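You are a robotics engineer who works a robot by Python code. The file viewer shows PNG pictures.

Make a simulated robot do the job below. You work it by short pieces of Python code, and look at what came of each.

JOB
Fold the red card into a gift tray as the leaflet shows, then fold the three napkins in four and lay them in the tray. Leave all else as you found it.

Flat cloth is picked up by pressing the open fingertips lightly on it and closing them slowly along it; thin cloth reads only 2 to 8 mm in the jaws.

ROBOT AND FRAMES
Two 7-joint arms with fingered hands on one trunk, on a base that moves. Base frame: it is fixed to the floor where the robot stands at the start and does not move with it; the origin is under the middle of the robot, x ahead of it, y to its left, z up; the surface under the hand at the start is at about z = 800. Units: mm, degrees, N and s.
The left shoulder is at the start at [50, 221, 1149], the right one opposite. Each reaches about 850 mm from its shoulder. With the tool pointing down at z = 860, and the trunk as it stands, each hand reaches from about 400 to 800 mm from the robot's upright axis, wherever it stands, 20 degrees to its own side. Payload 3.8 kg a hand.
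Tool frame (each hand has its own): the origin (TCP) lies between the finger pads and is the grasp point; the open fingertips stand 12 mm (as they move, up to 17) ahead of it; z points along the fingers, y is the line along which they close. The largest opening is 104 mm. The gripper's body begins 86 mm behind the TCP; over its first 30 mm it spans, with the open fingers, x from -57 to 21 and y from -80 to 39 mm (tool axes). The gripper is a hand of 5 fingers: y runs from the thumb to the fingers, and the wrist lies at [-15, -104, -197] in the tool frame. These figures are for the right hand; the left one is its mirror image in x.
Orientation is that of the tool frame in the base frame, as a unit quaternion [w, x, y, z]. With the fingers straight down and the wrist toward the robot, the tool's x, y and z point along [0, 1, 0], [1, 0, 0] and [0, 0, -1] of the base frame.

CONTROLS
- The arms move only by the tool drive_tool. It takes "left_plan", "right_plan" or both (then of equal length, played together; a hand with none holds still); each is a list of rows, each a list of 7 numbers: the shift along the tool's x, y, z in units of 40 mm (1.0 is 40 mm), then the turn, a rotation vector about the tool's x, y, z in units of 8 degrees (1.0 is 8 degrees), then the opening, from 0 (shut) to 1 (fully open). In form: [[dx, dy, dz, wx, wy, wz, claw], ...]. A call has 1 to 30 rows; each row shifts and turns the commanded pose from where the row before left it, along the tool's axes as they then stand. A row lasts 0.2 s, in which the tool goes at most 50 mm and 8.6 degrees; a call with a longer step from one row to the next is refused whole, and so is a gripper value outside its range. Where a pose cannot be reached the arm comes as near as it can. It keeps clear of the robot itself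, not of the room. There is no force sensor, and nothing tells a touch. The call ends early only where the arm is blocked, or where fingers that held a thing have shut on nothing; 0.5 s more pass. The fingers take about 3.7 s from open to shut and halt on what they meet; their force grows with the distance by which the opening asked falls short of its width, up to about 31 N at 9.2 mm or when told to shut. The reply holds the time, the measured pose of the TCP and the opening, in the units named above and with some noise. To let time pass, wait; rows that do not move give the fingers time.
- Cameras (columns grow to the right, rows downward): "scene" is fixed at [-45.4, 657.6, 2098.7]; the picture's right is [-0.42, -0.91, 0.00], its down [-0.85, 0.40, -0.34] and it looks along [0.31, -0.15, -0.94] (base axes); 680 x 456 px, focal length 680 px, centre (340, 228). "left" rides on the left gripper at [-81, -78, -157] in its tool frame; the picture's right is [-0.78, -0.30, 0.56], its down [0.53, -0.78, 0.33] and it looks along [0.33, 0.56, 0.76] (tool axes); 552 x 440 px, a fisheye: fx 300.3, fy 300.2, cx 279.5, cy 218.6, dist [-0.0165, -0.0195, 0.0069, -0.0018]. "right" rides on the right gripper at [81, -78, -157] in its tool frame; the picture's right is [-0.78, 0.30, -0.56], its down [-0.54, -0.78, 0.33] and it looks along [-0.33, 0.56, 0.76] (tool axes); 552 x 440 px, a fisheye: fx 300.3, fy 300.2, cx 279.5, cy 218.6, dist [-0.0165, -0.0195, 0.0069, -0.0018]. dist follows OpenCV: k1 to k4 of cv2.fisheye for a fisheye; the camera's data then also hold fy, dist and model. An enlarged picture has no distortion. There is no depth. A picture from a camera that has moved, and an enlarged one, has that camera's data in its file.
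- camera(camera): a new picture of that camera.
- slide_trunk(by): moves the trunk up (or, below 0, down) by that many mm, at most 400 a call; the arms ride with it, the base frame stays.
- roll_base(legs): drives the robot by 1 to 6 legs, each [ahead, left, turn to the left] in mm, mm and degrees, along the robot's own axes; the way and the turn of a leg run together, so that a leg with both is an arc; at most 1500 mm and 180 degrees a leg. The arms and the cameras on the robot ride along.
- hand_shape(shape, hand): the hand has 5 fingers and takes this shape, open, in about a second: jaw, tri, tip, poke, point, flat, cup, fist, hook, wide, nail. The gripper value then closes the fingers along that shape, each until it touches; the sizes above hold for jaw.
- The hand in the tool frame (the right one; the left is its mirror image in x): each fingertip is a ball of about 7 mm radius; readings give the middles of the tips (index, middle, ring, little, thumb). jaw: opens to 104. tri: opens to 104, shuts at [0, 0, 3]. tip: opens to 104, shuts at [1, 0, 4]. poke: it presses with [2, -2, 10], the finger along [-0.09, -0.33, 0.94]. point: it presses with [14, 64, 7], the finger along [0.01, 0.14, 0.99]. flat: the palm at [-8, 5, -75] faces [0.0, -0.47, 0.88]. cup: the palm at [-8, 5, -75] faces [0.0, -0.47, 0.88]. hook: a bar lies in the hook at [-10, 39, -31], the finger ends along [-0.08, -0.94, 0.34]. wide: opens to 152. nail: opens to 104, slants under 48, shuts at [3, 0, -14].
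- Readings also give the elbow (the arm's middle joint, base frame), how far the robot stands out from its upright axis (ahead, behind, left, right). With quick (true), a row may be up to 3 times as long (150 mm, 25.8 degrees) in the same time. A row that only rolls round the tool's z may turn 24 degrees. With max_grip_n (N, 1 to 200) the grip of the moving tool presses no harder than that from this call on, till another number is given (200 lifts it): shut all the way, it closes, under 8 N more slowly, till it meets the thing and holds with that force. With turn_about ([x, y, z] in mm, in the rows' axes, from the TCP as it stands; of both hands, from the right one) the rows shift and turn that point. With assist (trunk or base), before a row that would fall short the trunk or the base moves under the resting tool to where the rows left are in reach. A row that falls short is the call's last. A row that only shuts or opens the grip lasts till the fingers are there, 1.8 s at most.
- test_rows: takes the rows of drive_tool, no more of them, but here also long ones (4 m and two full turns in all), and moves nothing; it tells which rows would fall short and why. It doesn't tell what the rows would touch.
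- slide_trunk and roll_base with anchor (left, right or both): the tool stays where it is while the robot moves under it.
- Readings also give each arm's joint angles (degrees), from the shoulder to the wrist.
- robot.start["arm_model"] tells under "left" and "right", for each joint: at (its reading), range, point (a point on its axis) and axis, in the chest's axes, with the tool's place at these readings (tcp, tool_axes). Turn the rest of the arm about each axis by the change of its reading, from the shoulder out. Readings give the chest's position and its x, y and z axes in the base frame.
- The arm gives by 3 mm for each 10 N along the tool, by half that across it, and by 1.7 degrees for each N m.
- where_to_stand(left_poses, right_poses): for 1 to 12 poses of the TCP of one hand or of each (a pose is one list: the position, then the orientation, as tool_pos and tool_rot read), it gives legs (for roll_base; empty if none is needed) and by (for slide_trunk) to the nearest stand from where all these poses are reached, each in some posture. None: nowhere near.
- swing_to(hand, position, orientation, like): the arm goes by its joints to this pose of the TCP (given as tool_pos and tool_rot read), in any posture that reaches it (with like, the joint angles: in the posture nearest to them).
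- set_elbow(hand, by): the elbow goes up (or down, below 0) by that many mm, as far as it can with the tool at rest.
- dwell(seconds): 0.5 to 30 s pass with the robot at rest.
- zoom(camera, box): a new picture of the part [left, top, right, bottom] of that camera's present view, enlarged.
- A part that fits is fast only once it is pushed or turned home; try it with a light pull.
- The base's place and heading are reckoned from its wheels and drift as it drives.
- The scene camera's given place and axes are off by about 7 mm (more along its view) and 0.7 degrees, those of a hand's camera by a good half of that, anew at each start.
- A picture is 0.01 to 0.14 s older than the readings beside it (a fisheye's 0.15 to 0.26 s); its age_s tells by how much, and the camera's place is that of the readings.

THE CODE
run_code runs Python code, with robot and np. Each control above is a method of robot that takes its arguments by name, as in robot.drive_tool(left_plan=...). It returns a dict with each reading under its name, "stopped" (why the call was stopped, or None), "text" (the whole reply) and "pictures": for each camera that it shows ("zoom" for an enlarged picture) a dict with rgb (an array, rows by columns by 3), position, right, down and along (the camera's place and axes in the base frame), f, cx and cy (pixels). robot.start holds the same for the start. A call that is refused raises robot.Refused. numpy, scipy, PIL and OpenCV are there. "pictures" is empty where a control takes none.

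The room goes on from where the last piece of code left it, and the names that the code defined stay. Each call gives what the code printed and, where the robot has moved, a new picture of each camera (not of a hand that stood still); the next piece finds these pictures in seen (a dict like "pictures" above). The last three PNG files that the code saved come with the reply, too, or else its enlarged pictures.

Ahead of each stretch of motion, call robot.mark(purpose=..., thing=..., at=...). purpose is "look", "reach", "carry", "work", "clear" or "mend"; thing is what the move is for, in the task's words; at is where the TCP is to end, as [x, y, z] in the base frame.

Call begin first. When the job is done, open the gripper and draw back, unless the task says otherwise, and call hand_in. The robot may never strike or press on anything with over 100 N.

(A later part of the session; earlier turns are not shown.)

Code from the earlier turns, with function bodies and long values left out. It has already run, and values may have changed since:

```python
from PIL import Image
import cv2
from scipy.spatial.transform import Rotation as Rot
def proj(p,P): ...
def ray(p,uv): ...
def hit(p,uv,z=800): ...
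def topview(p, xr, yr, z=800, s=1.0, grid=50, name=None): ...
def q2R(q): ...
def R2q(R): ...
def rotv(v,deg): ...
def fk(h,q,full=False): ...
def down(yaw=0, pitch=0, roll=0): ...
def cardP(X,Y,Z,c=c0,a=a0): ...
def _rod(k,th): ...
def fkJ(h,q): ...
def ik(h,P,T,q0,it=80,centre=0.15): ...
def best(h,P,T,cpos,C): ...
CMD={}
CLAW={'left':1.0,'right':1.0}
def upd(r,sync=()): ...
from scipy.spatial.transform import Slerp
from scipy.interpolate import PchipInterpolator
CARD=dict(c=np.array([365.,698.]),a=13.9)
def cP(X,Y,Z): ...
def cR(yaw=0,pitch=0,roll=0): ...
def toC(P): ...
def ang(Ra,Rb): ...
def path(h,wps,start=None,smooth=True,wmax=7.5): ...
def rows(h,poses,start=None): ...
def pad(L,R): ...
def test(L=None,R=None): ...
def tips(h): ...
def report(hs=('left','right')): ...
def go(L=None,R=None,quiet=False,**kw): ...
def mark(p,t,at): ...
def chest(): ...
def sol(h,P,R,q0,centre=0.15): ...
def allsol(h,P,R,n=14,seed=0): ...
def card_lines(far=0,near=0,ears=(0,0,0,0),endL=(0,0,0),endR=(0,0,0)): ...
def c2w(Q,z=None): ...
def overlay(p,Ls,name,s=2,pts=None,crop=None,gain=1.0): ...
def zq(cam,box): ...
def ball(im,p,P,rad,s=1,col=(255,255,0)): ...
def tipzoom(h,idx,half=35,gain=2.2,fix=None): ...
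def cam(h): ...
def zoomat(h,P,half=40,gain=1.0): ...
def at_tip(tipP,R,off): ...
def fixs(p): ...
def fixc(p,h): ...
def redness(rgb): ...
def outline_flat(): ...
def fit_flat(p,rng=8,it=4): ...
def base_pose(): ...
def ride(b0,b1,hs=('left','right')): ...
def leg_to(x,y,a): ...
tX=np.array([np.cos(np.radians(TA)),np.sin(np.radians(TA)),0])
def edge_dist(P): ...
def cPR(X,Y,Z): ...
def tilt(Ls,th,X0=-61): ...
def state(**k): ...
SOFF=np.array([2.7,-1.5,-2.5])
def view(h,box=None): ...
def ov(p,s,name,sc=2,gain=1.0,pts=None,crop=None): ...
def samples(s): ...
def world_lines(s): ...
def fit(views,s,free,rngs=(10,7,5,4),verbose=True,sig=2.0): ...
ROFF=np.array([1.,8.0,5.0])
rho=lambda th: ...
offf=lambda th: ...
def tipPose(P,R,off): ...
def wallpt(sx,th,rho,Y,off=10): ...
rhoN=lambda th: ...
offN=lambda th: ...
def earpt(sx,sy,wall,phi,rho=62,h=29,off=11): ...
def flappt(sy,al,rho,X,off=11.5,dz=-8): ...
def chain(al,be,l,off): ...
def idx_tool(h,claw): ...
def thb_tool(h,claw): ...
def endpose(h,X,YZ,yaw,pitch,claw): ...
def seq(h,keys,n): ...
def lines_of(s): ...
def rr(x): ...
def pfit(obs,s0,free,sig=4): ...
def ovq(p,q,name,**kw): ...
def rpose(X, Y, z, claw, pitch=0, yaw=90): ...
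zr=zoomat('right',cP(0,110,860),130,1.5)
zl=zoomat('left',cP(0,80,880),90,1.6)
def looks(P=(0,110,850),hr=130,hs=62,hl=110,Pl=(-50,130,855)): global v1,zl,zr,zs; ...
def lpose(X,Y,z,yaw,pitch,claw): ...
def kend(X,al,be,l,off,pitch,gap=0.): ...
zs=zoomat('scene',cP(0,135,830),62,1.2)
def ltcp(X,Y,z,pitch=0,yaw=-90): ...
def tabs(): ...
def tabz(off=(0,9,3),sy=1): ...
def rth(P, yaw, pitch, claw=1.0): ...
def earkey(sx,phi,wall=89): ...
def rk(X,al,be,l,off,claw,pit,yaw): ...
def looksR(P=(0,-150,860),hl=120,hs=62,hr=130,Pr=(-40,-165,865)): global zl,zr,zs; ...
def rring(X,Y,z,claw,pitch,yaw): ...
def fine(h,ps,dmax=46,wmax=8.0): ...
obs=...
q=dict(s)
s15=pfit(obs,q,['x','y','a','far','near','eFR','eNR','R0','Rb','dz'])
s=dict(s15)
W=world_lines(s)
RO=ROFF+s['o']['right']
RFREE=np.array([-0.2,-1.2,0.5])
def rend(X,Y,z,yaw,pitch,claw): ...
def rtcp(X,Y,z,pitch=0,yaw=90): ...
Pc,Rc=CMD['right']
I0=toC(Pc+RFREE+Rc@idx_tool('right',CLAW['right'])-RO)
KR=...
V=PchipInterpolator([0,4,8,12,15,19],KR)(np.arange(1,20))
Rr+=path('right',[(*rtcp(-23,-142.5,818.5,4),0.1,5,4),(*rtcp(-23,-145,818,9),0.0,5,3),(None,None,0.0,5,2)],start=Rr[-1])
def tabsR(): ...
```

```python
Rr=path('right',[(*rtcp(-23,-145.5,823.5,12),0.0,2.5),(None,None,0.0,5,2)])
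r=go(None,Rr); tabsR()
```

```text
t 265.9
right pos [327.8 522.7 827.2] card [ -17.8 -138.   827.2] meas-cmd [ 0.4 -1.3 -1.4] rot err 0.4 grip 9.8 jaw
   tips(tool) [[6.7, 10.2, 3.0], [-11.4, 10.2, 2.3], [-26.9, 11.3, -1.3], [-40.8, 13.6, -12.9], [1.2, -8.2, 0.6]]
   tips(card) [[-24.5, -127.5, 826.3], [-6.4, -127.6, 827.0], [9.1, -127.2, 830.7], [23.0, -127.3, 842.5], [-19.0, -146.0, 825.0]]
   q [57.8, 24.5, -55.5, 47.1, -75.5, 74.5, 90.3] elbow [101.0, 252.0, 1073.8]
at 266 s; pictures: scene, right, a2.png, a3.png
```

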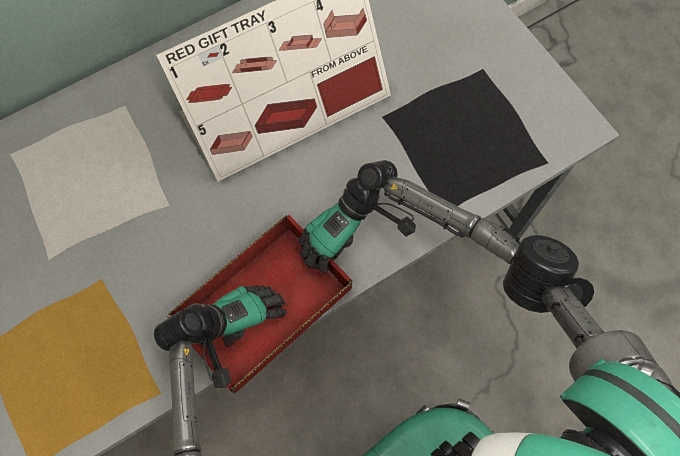

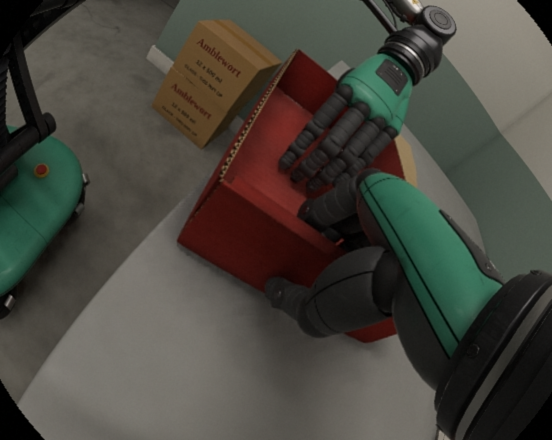

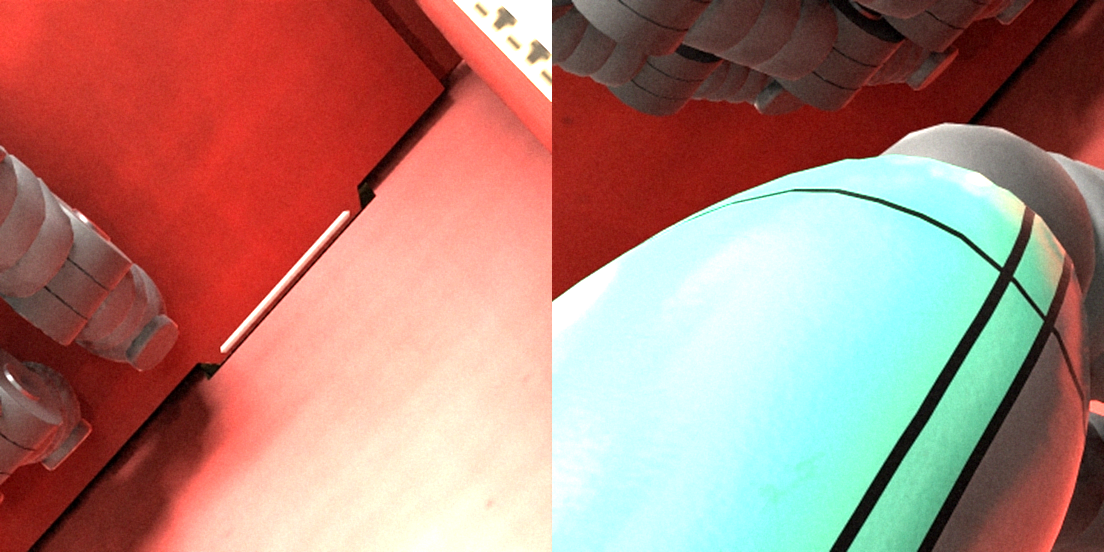

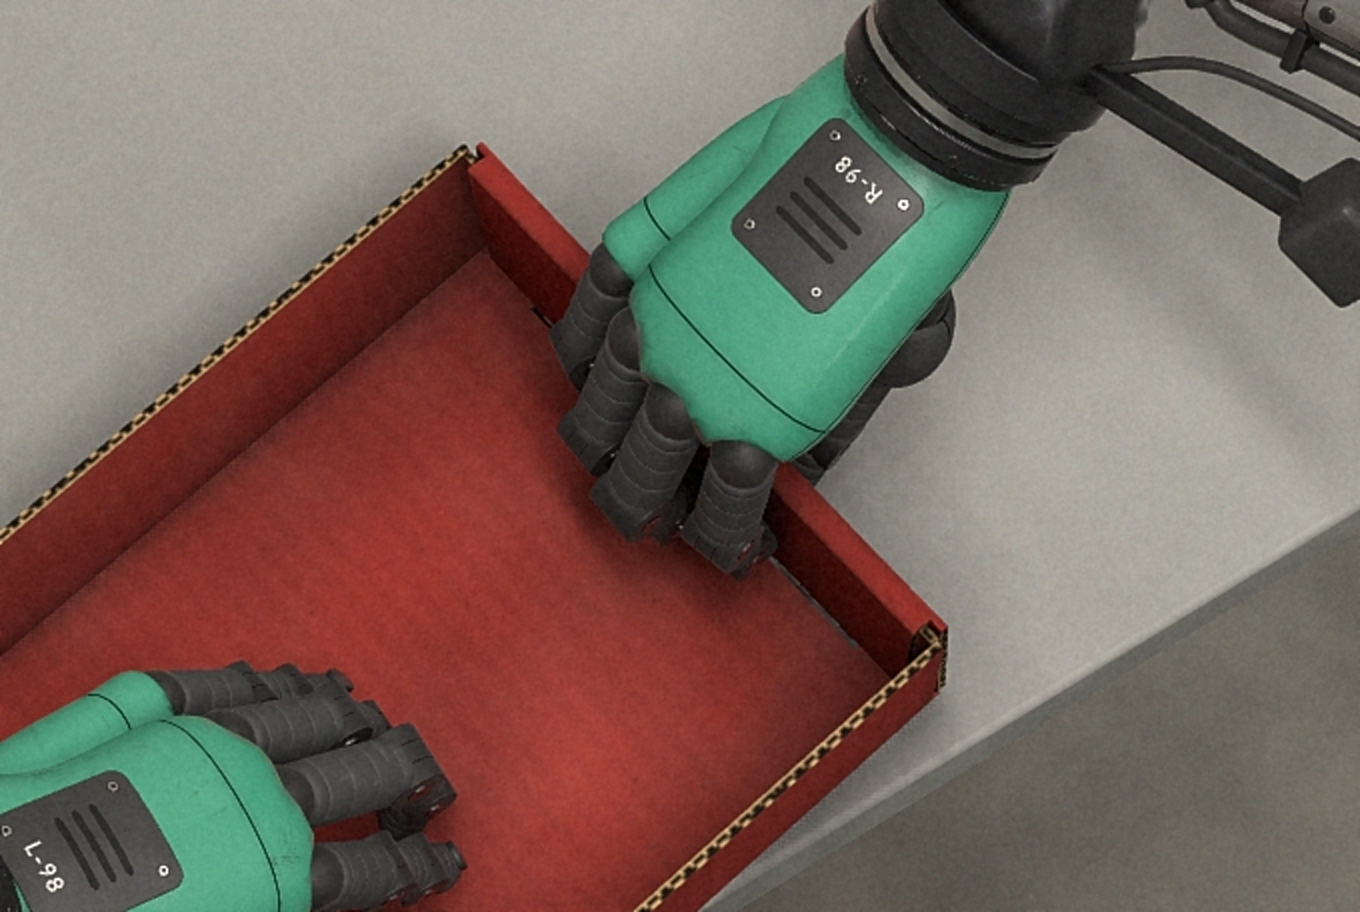

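```python
Rr=path('right',[(*rtcp(-23,-146.5,815.5,-2),0.0,3,4),(None,None,0.0,5,1)])
r=go(None,Rr); tabsR()
```

```text
t 269.8
right pos [327.2 524.5 826.1] card [ -17.8 -136.2  826.1] meas-cmd [-0.5  1.4  5.5] rot err 0.4 grip 9.8 jaw
   tips(tool) [[5.3, 8.2, 2.0], [-9.7, 8.1, 2.1], [-26.7, 8.9, -2.8], [-41.5, 12.1, -13.4], [0.1, -9.5, 2.4]]
   tips(card) [[-23.1, -128.0, 823.8], [-8.1, -128.1, 823.8], [8.9, -127.2, 828.7], [23.7, -123.7, 839.3], [-17.9, -145.7, 824.0]]
   q [61.2, 25.2, -62.9, 54.5, -85.7, 71.6, 102.4] elbow [108.0, 252.0, 1086.1]
at 270 s; pictures: scene, right, a2.png, a3.png
```

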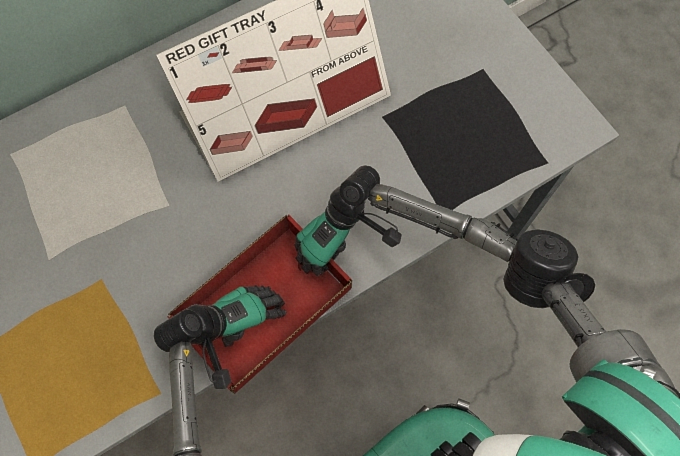

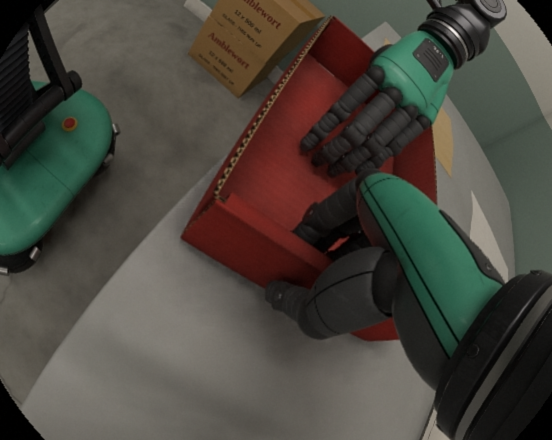

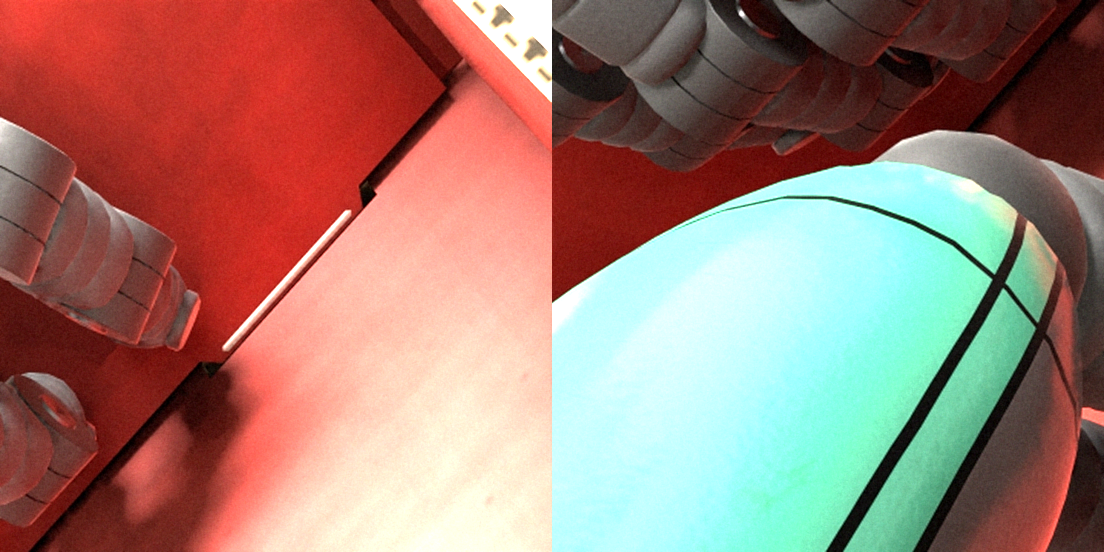

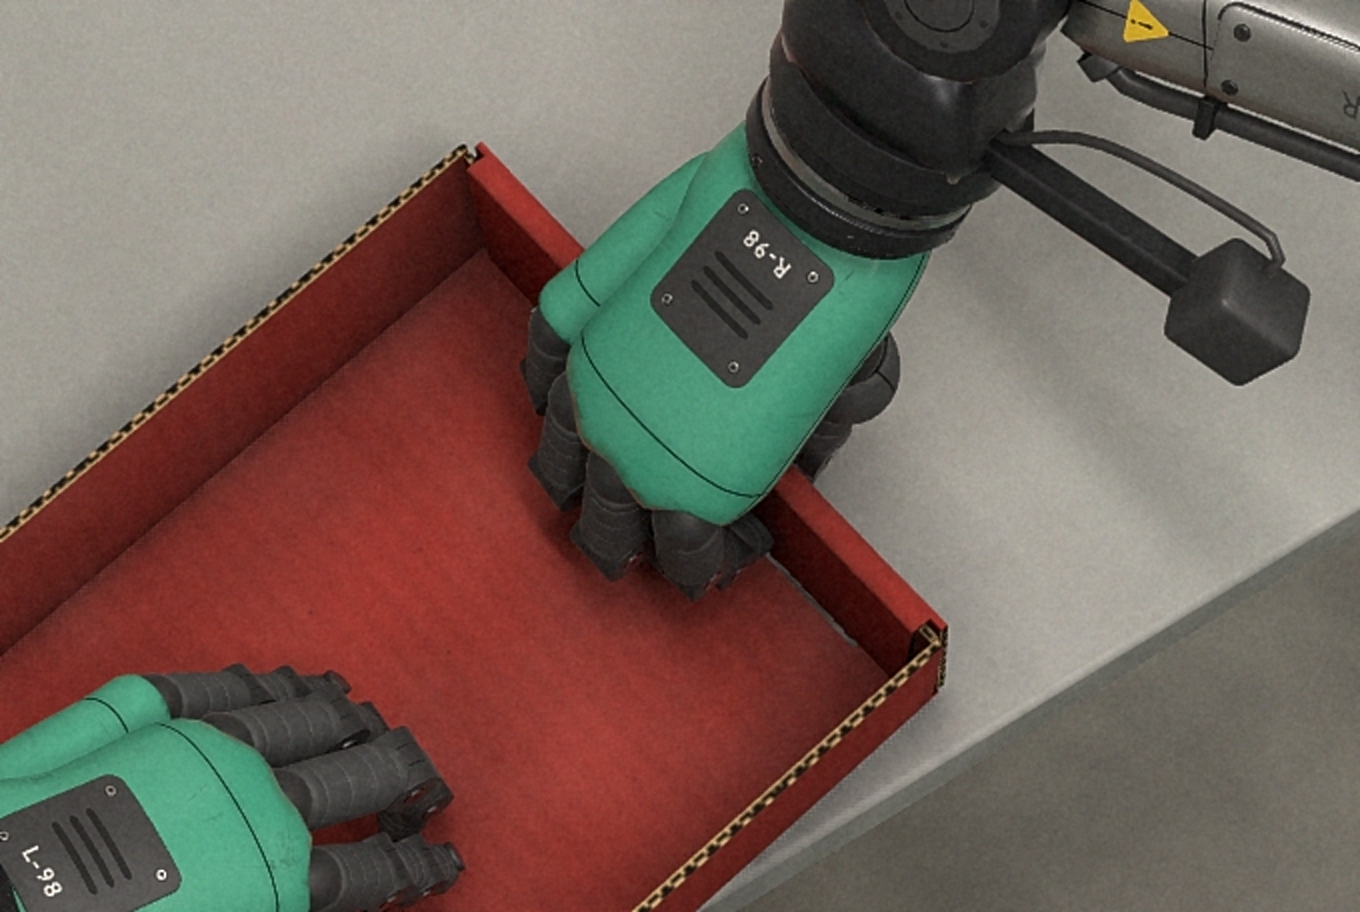

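```python
Rr=path('right',[(*rtcp(-23,-145.5,820,-2),0.27,2,5)])
mark('clear','red card: right end wall',Rr[-1][0]); r=go(None,Rr); tabsR()
z=zoomat('right',cP(-47,141,802)+RO,20,2.2); z2=zoomat('right',cP(-87,-145,862)+RO,30,1.6); Image.fromarray(np.hstack([z['rgb'],z2['rgb']])).save('a1.png')
```

```text
t 272.8
right pos [327.1 523.3 824.6] card [ -18.3 -137.3  824.6] meas-cmd [-0.3 -0.7 -0.5] rot err 0.3 grip 28.7 jaw
   tips(tool) [[6.4, 21.0, 4.5], [-10.4, 21.2, 3.0], [-28.2, 21.5, 0.4], [-42.6, 23.9, -12.2], [-0.7, -22.5, 2.9]]
   tips(card) [[-24.7, -116.4, 819.5], [-7.9, -116.1, 821.0], [9.9, -115.7, 823.6], [24.3, -113.0, 836.1], [-17.5, -159.8, 822.4]]
   q [61.1, 25.4, -62.9, 54.7, -85.8, 71.6, 102.4] elbow [107.0, 251.0, 1085.1]
at 274 s; pictures: scene, right, a2.png, a3.png, a1.png
```

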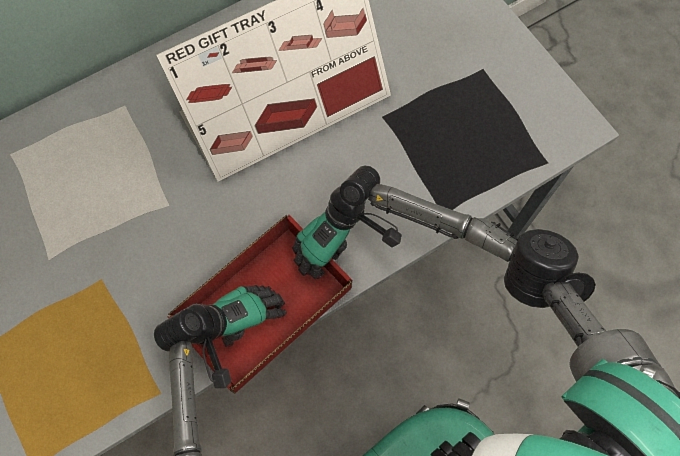

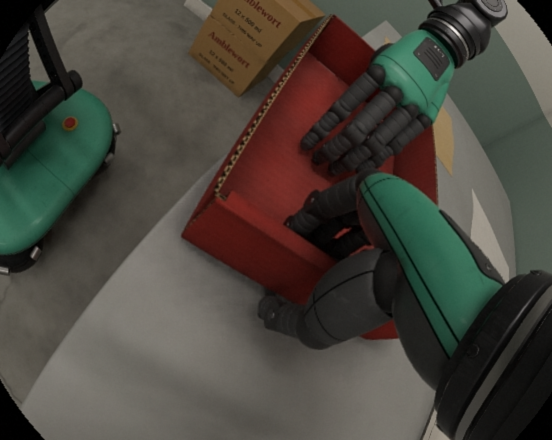

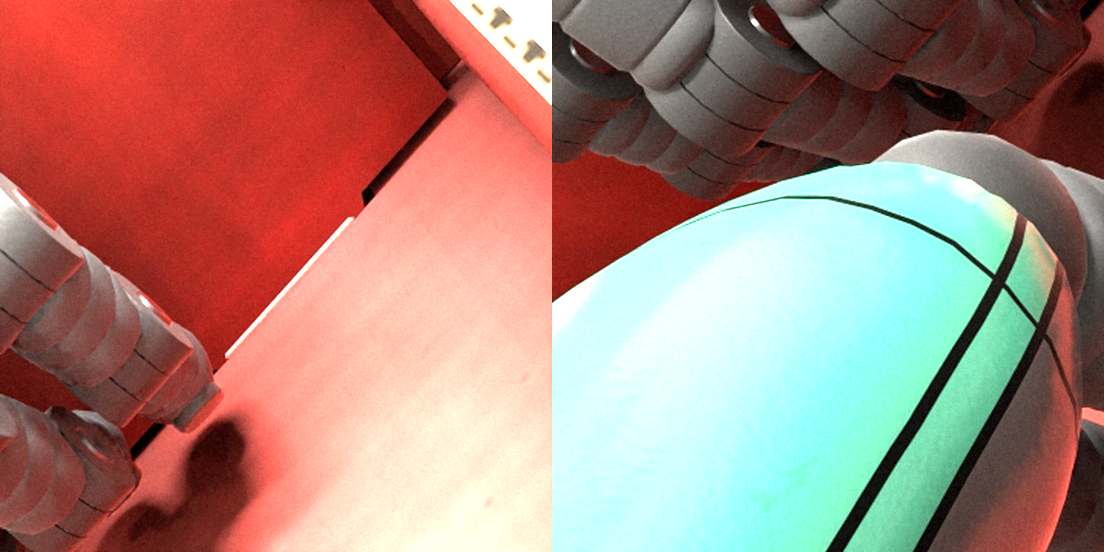

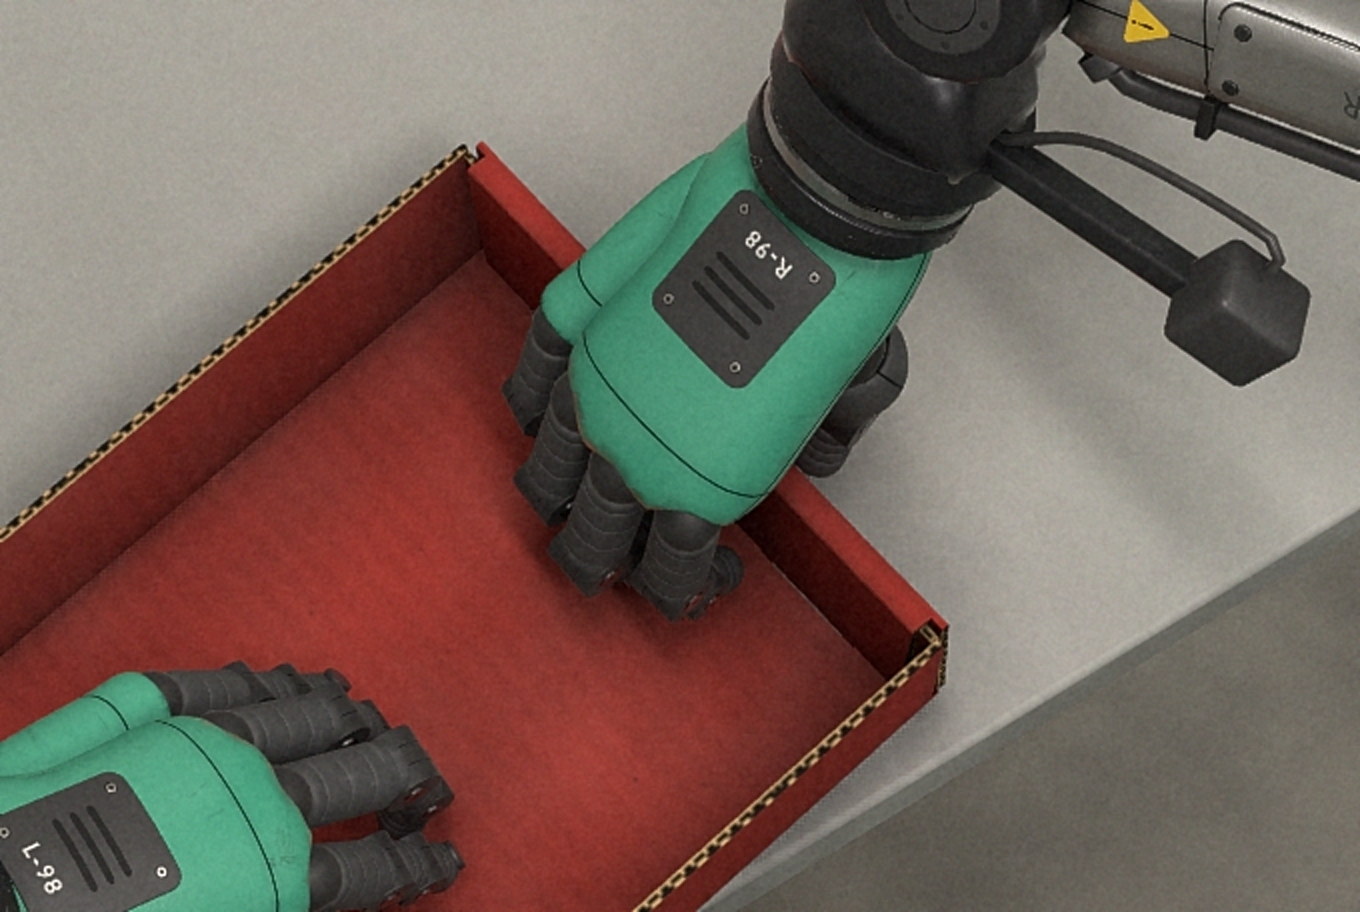

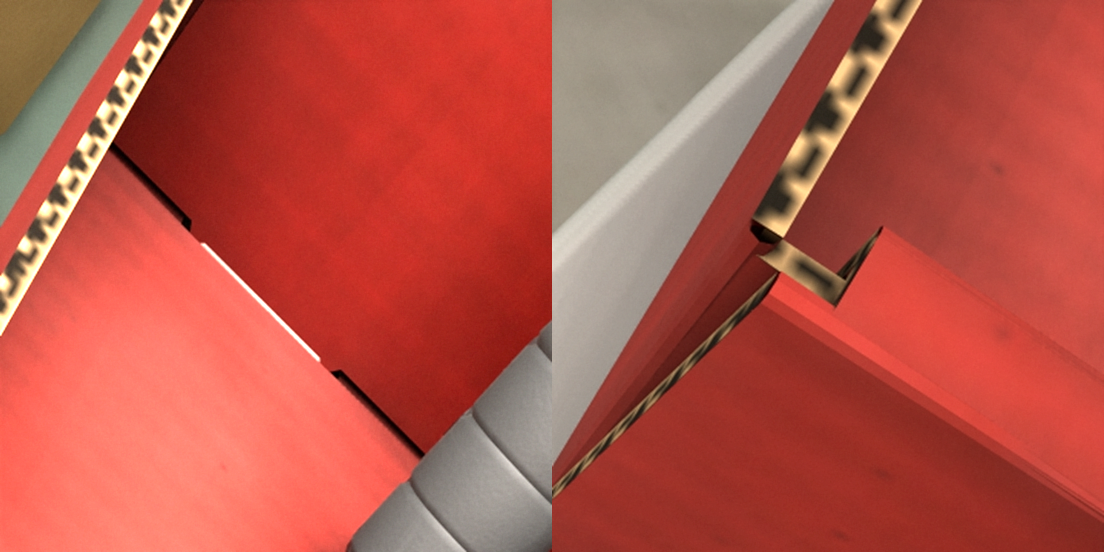

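```python
Pc,Rc=CMD['right']
k1=rend(-24,146-26,888,90,4,0.42); k2=rend(-20,144.5,884,90,10,0.48); k3=rend(-20,144.5,873,90,10,0.48); k4=rend(-20,144.5,863,90,10,0.48)
Rr=path('right',[(Pc+[0,0,25],Rc,0.33,13),(*k1,20),(*k2,12)])
mark('reach','red card: top of the right end wall',Rr[-1][0]); r=go(None,Rr,quiet=True)
Rr=path('right',[(*k3,6),(*k4,3),(None,None,None,5,1)])
mark('work','red card: press the right end wall top down',Rr[-1][0]); r=go(None,Rr)
print(toC(tips('right')-RO).tolist())
z=zoomat('left',cP(-47,-141,802),25,2.0); z2=zoomat('left',cP(-20,-143,866),35,1.6); Image.fromarray(np.hstack([z['rgb'],z2['rgb']])).save('a2.png')
z=zoomat('right',cP(-40,-145,866)+RO,70,1.6); Image.fromarray(z['rgb']).save('a1.png')
```

```text
t 277.9
right pos [345.3 499.3 874.8] card [  -8.7 -165.8  874.8] meas-cmd [-0.1  1.2  9. ] rot err 1.4 grip 50.0 jaw
   tips(tool) [[5.8, 32.5, 3.0], [-10.8, 32.4, 3.1], [-27.6, 32.0, 0.0], [-42.4, 34.8, -12.4], [-0.4, -32.6, 3.1]]
   tips(card) [[-14.5, -133.4, 878.2], [2.1, -133.4, 878.2], [18.8, -134.4, 881.4], [33.5, -134.0, 894.2], [-8.1, -197.2, 865.4]]
   q [61.5, 28.2, -55.0, 49.5, -74.2, 78.4, 92.3] elbow [108.9, 235.1, 1094.1]
[[-19.2, -141.1, 872.6], [-2.6, -141.2, 872.7], [14.2, -142.1, 875.8], [28.9, -141.8, 888.7], [-12.8, -204.9, 859.8]]
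at 278 s; pictures: scene, right, a2.png, a1.png
```

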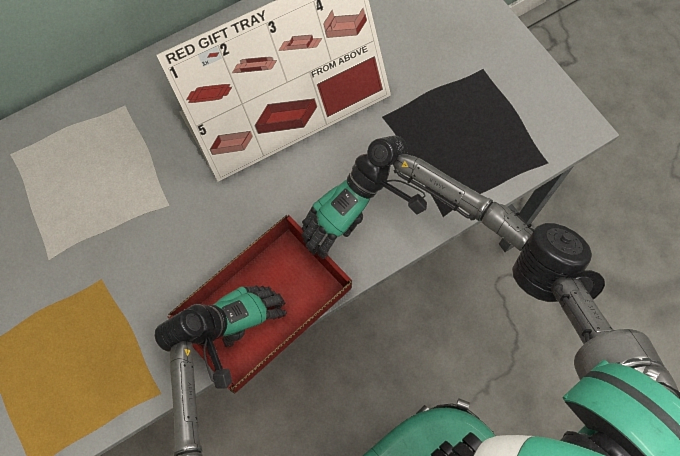

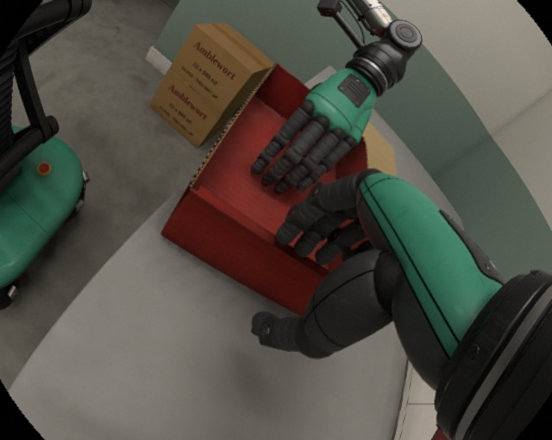

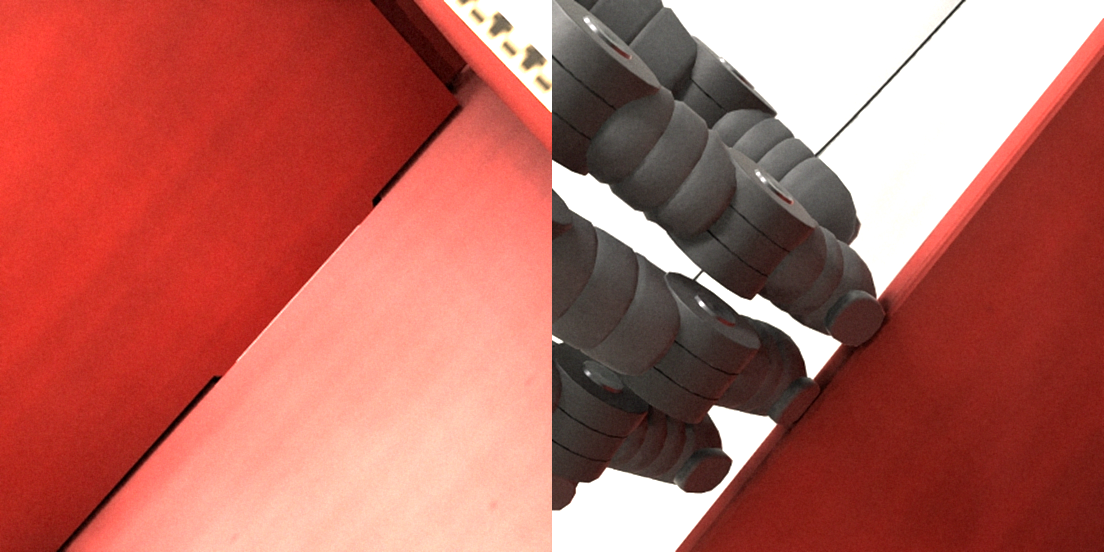

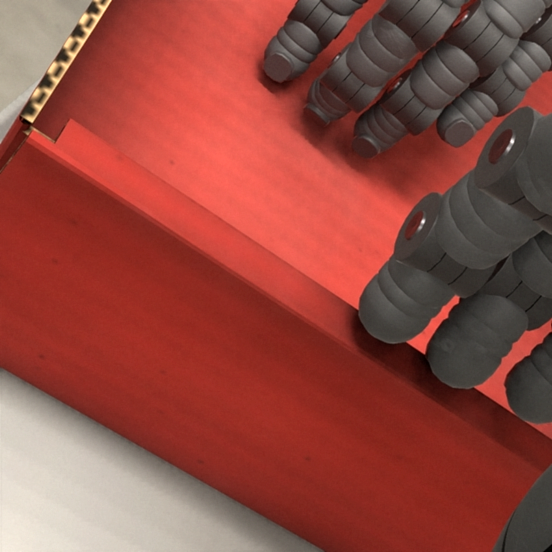

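```python
Pc,Rc=CMD['right']; eY=cP(0,1,0)-cP(0,0,0); eX=cP(1,0,0)-cP(0,0,0)
r=go(None,path('right',[(Pc+[0,0,-3.5]-1.2*eY,Rc,None,2),(None,None,None,5,1)]))
za=zoomat('left',cP(-47,-141,802),25,2.0)
Rr=path('right',[(Pc+[0,0,12],Rc,None,6),(Pc+[0,0,30],Rc,None,12)])
mark('clear','red card: right end wall',Rr[-1][0]); r=go(None,Rr)
zb=zoomat('left',cP(-47,-141,802),25,2.0); Image.fromarray(np.hstack([za['rgb'],zb['rgb']])).save('a2.png')
z=zoomat('right',cP(-47,141,802)+RO,20,2.2)
z2=zq('scene',[170,20,390,190]); Image.fromarray(z['rgb']).save('a1.png'); Image.fromarray(cv2.resize(z2['rgb'],None,fx=2,fy=2,interpolation=cv2.INTER_CUBIC)).save('a3.png')
```

```text
t 281.3
right pos [345.3 497.7 873.9] card [  -9.2 -167.3  873.9] meas-cmd [-0.5  0.8 11.6] rot err 1.8 grip 50.4 jaw
   tips(tool) [[5.8, 32.5, 3.0], [-11.3, 33.9, 3.6], [-27.6, 32.0, 0.0], [-42.4, 34.8, -12.4], [-0.4, -32.6, 3.1]]
   tips(card) [[-15.1, -134.9, 877.4], [2.0, -133.4, 877.4], [18.2, -135.9, 880.7], [32.9, -135.6, 893.6], [-8.5, -198.6, 864.3]]
   q [61.4, 28.2, -54.9, 49.0, -74.0, 78.6, 91.6] elbow [109.0, 235.0, 1093.1]
t 282.7
right pos [344.6 496.8 895.4] card [ -10.1 -168.   895.4] meas-cmd [-0.8 -1.3 -0.4] rot err 0.2 grip 49.7 jaw
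   tips(tool) [[5.8, 32.5, 3.0], [-11.2, 32.3, 4.5], [-27.6, 32.0, 0.0], [-42.4, 34.8, -12.4], [-0.4, -32.6, 3.1]]
   tips(card) [[-16.0, -135.4, 898.1], [1.0, -135.3, 896.6], [17.4, -136.4, 901.0], [32.2, -135.7, 913.7], [-9.6, -199.5, 886.7]]
   q [62.7, 30.3, -55.4, 53.9, -74.7, 79.3, 96.5] elbow [110.0, 225.9, 1101.1]
at 283 s; pictures: scene, right, a2.png, a1.png, a3.png
```

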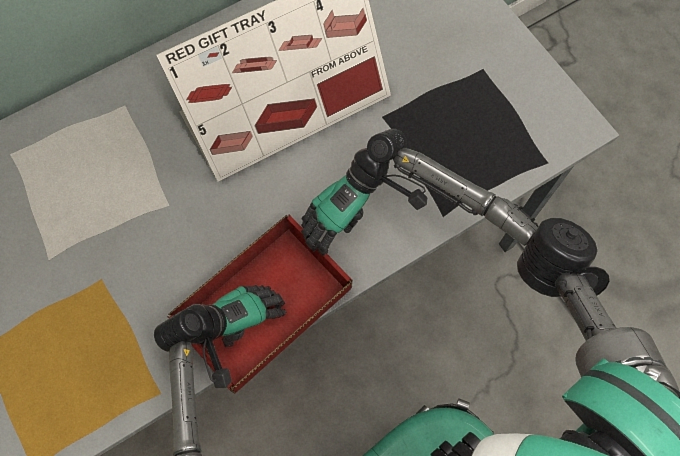

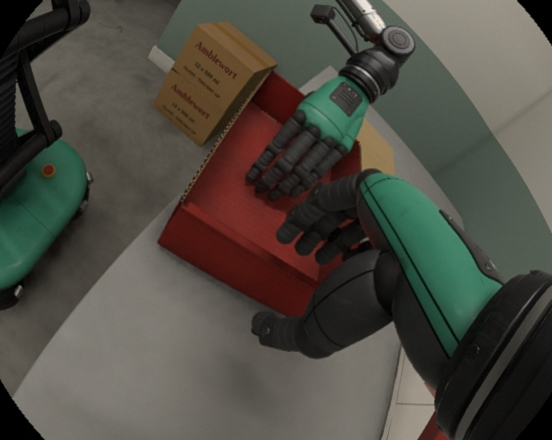

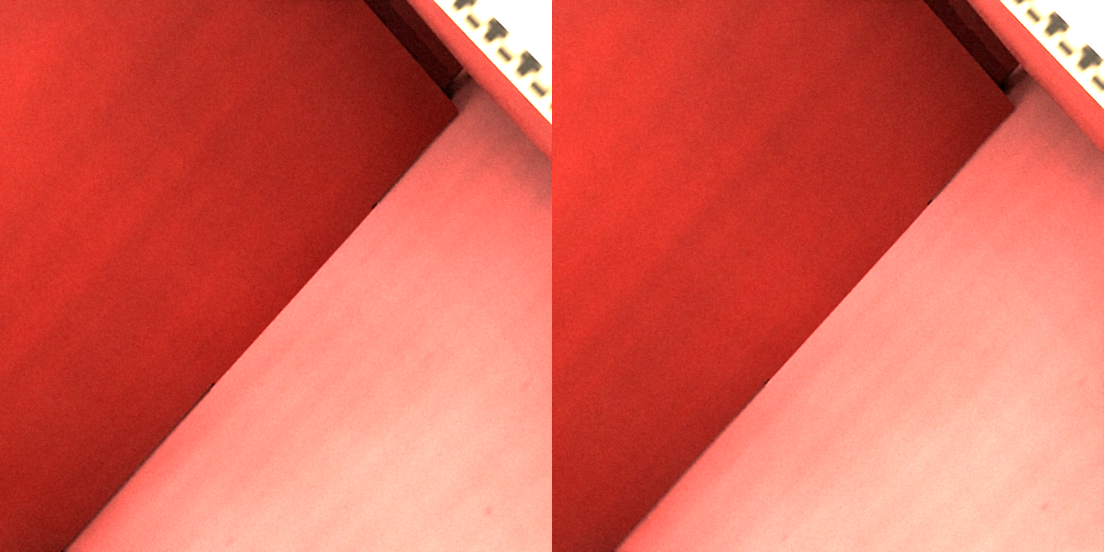

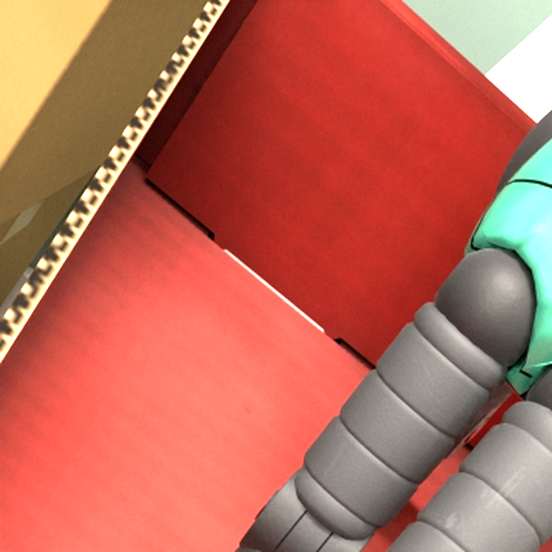

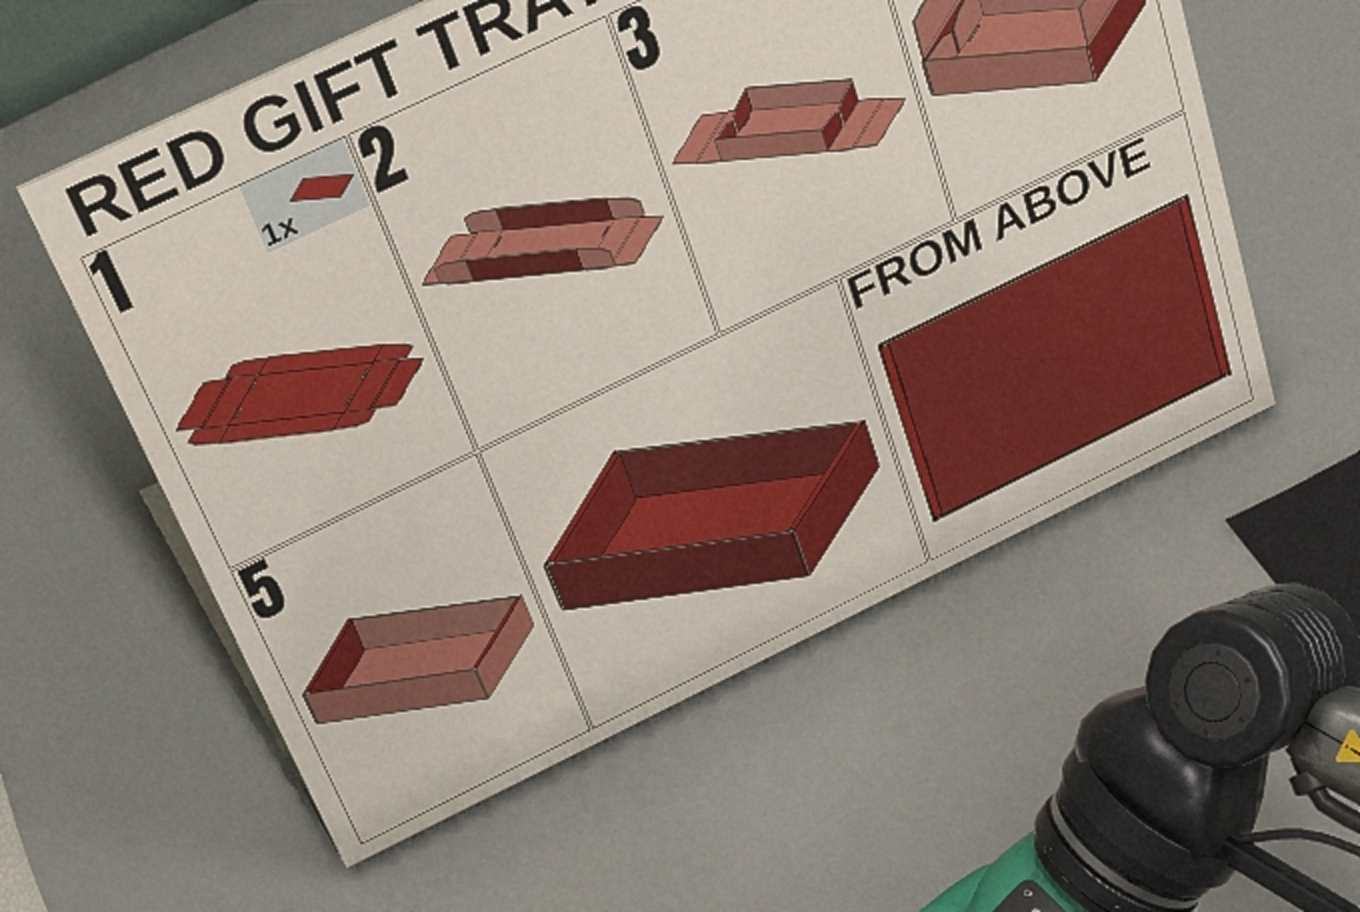

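```python
Pc,Rc=CMD['left']; Rz=Rot.from_euler('z',-5,degrees=True).as_matrix()
L=path('left',[(Pc+[0,0,6.3],Rc,1.0,4),(Pc+[0,0,6.3]+62*tX,Rz@Rc,1.0,9)])
mark('carry','red tray: back onto the table',L[-1][0]); r=go(L,None)
v1=view('left'); v2=view('right'); vs=view('scene',[120,150,450,420])
q=dict(s); q.update(Rb=180,Lb=180,L0=90,R0=90,eFR=90,eNR=90,eFL=90,eNL=90,far=88,near=88); q['x']+=58*tX[0]; q['y']+=58*tX[1]
best=None
for a in (13,16,19):
    q['a']=a; f=fit([v1,v2,vs],q,['x','y','a'],rngs=(12,10,7,5))
p=dict(vs); ov(p,f,'a3.png')
```

```text
t 285.1
left pos [307.2 696.1 812.4] card [ 17.9  32.9 812.4] meas-cmd [-24.9  -5.8   4. ] rot err 1.3 grip 103.9 jaw
   tips(tool) [[-6.0, 58.9, 2.6], [11.5, 58.6, 3.8], [27.7, 60.5, -0.1], [42.5, 57.1, -19.5], [0.1, -59.4, 2.3]]
   tips(card) [[-2.6, -22.7, 810.5], [14.5, -26.8, 809.4], [29.7, -32.6, 813.3], [44.8, -32.8, 832.7], [32.9, 90.3, 809.4]]
   q [69.4, 3.3, -65.1, 18.7, -80.4, 75.1, 82.5] elbow [3.0, 774.9, 1113.0]
{'x': 345.2, 'y': 664.8, 'a': 16.6} off [[0.4, 1.1, 0.7], [2.8, -3.0, 0.9], [-4.5, -1.4, -1.3]] n [90, 66, 196] med 1.12
{'x': 347.2, 'y': 666.0, 'a': 16.8} off [[0.7, 1.3, 0.8], [3.6, -2.8, 0.9], [-6.4, -2.5, -1.7]] n [91, 64, 190] med 1.09
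{'x': 345.9, 'y': 665.2, 'a': 16.9} off [[0.5, 1.2, 0.5], [2.8, -2.3, 0.7], [-4.9, -2.3, -1.9]] n [84, 67, 187] med 1.08
at 285 s; pictures: scene, left, a3.png
```

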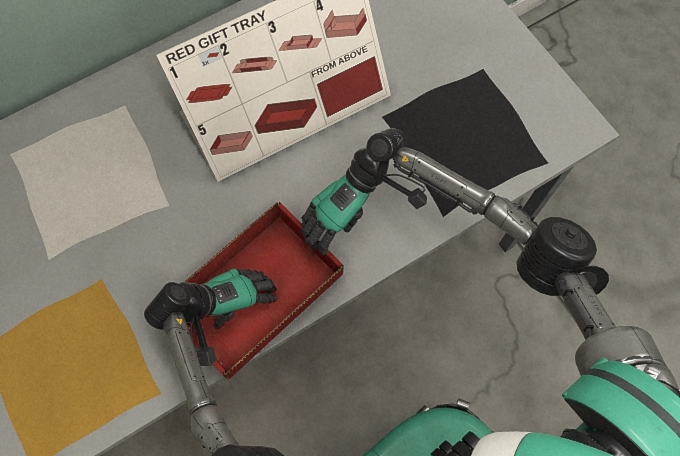

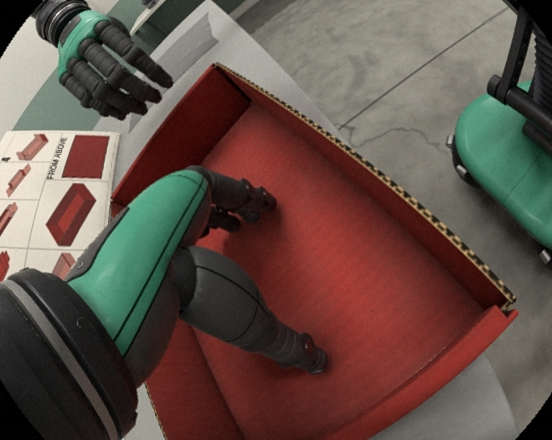

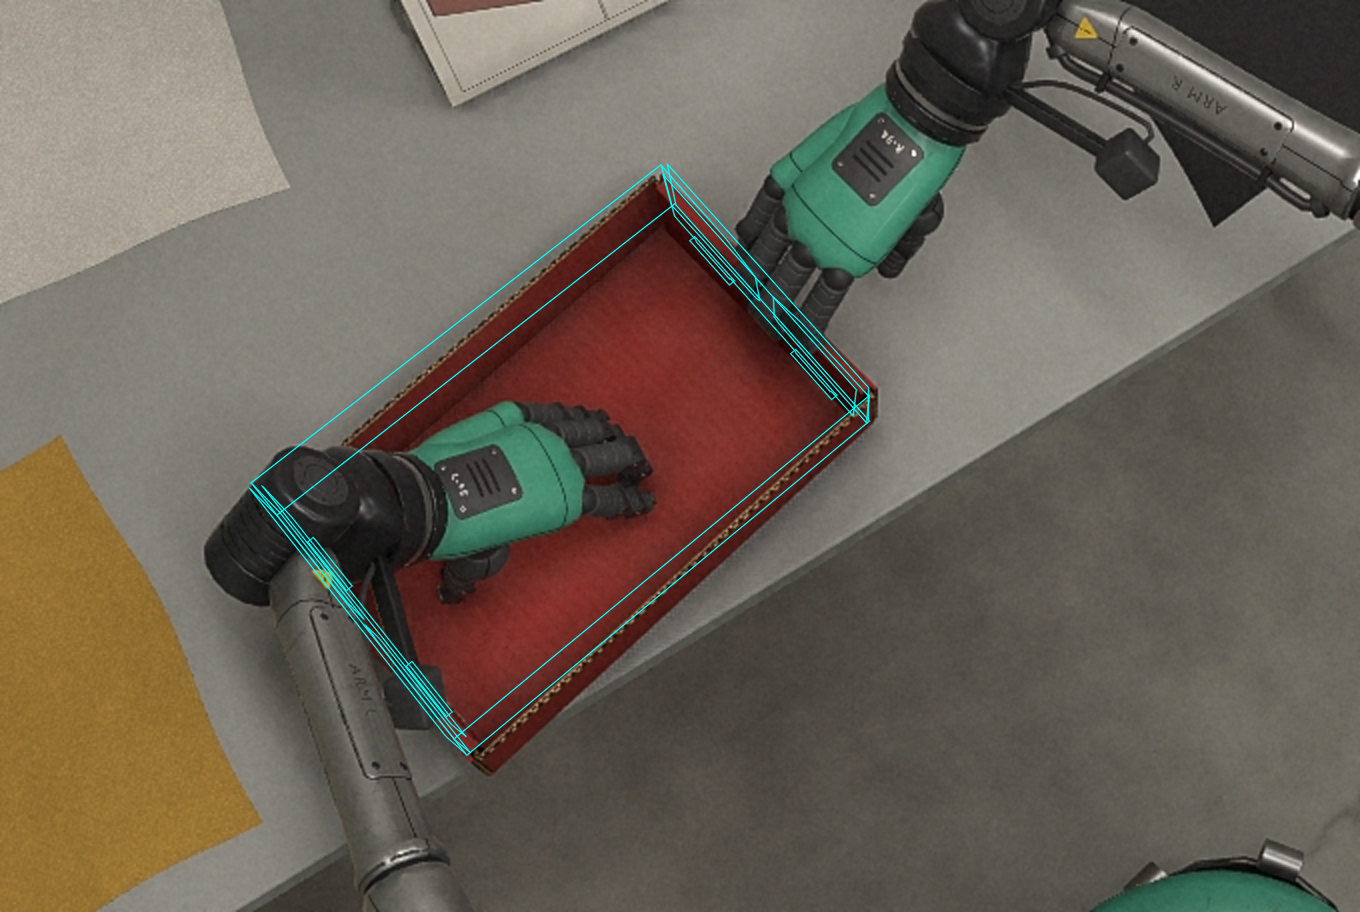

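```python
print(r['text'][:900])
obs=[(vs,(5,2),(659,178),2),(vs,(8,2),(872,392),2),(vs,(8,1),(482,757),2),(vs,(11,3),(491,775),2),(vs,(13,3),(877,420),2)]
s16=pfit(obs,q,['x','y','a'],sig=0.3)
s16=fit([v1,v2,vs],s16,['x','y','a','dz'],rngs=(5,4))
s=dict(s16); CARD['c']=np.array([s['x'],s['y']]); CARD['a']=s['a']
for P in ((0,0),(-92,150),(-92,-150)): print(P,round(float(edge_dist(cP(*P,800))),1))
print(base_pose(), edge_dist(np.r_[base_pose()[:2],800]))
p0=cam('scene'); p0['position']=np.array(p0['position'])+SOFF
topview(p0,(100,950),(-150,1300),800,1.0,100,'a3.png')
```

```text
time_s: 285.1
left_tool_pos: [307.2, 696.1, 812.4]
left_tool_rot: [0.006, 0.999, 0.036, 0.002]
left_grip_width: 103.9
left_shape: jaw
left_fingertips: [[-6.0, 58.9, 2.6], [11.5, 58.6, 3.8], [27.7, 60.5, -0.1], [42.5, 57.1, -19.5], [0.1, -59.4, 2.3]]
left_joint angles: [69.4, 3.3, -65.1, 18.7, -80.4, 75.1, 82.5]
left_elbow: [3.0, 774.9, 1113.0]
left hand out of reach, approached as far as the arm can: row 8 (row 8: the arm is stretched; short by 7.0 mm and 0.0 degrees)
right_tool_pos: [345.8, 496.9, 895.0]
right_tool_rot: [-0.014, -0.162, 0.983, 0.087]
right_grip_width: 50.0
right_shape: jaw
right_fingertips: [[5.8, 32.5, 3.0], [-11.2, 32.3, 4.5], [-27.6, 32.0, 0.0], [-42.4, 34.8, -12.4], [-0.4, -32.6, 3.1]]
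right_joint angles: [62.8, 30.2, -55.4, 53.7, -74.7, 79.4, 96.5]
right_elbow: [110.9, 226.1, 1101.0]
left joints allow a turn about the tool's z of: [0.0, 0.0]
trunk travel left (down
{'x': 335.5, 'y': 662.6, 'a': 19.8} [ 0.  0. -0. -0.  0. -0.]
[[-0.8, -2.1], [3.4, 1.9], [-0.5, 1.4], [0.3, -0.7], [-0.2, -0.3]]
{'x': 334.4, 'y': 662.7, 'a': 19.1, 'dz': -0.7} off [[0.5, 0.7, 0.2], [-2.9, -3.5, 0.8], [0.7, 0.8, -1.7]] n [150, 110, 186] med 0.68
(0, 0) 103.5
(-92, 150) -15.3
(-92, -150) 41.6
[-236.9  490.2   14.7] -486.5525362761764
at 285 s; pictures: a3.png
```

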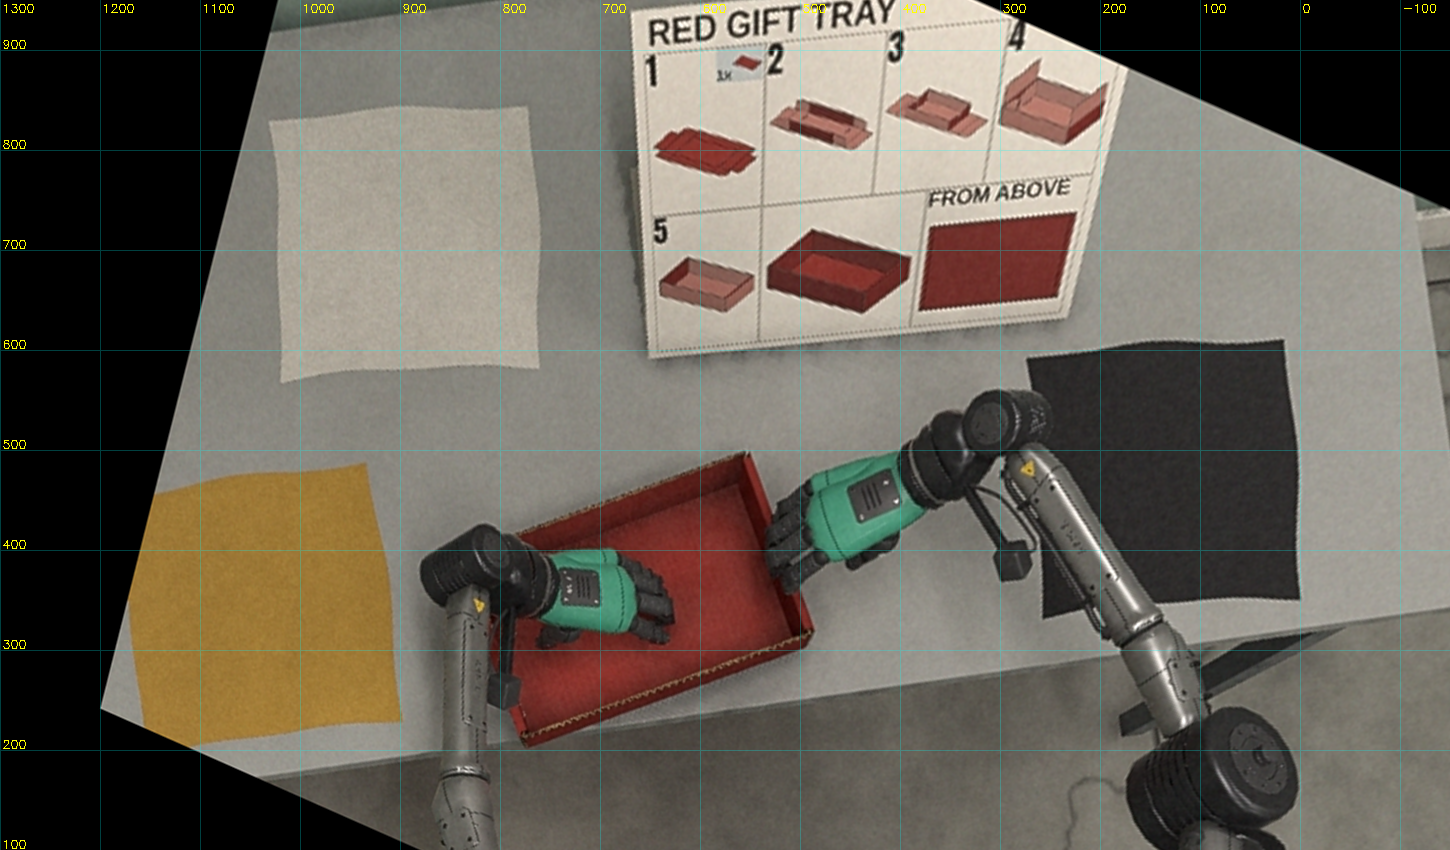

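```python
def R2q(R):
    x,y,z,w=Rot.from_matrix(R).as_quat(); return [float(w),float(x),float(y),float(z)]
def pose7(P,R): return [float(v) for v in P]+R2q(R)
for name,(a,b) in {'yellow':((360,945),(325,1150)),'white':((712,785),(704,995)),'white near':((612,785),(604,995)),'black':((476,25),(463,240))}.items():
    w=robot.where_to_stand(left_poses=[pose7([*b,810],down(5,0))],right_poses=[pose7([*a,810],down(5,0))])
    print(name,w['text'][:300])
print(robot.start['stands out'],robot.start['chest position'],robot.start['left_tool_pos'])
z=zq('left',[380,0,552,300]); Image.fromarray(z['rgb']).save('a1.png')
z=zq('scene',[330,250,680,456]); Image.fromarray(z['rgb']).save('a2.png')
```

```text
yellow legs: [[150.0, 150.0, 0.0]]
by: -200.0
white legs: [[300.0, 150.0, 0.0]]
by: -200.0
white near legs: [[300.0, 75.0, 0.0]]
by: -100.0
black legs: [[150.0, -225.0, 0.0]]
by: -100.0
[570.0, 320.0, 460.0, 350.0] [10.6, -0.0, 1154.2] [333.9, 375.8, 926.7]
at 285 s; pictures: scene, a1.png, a2.png
```

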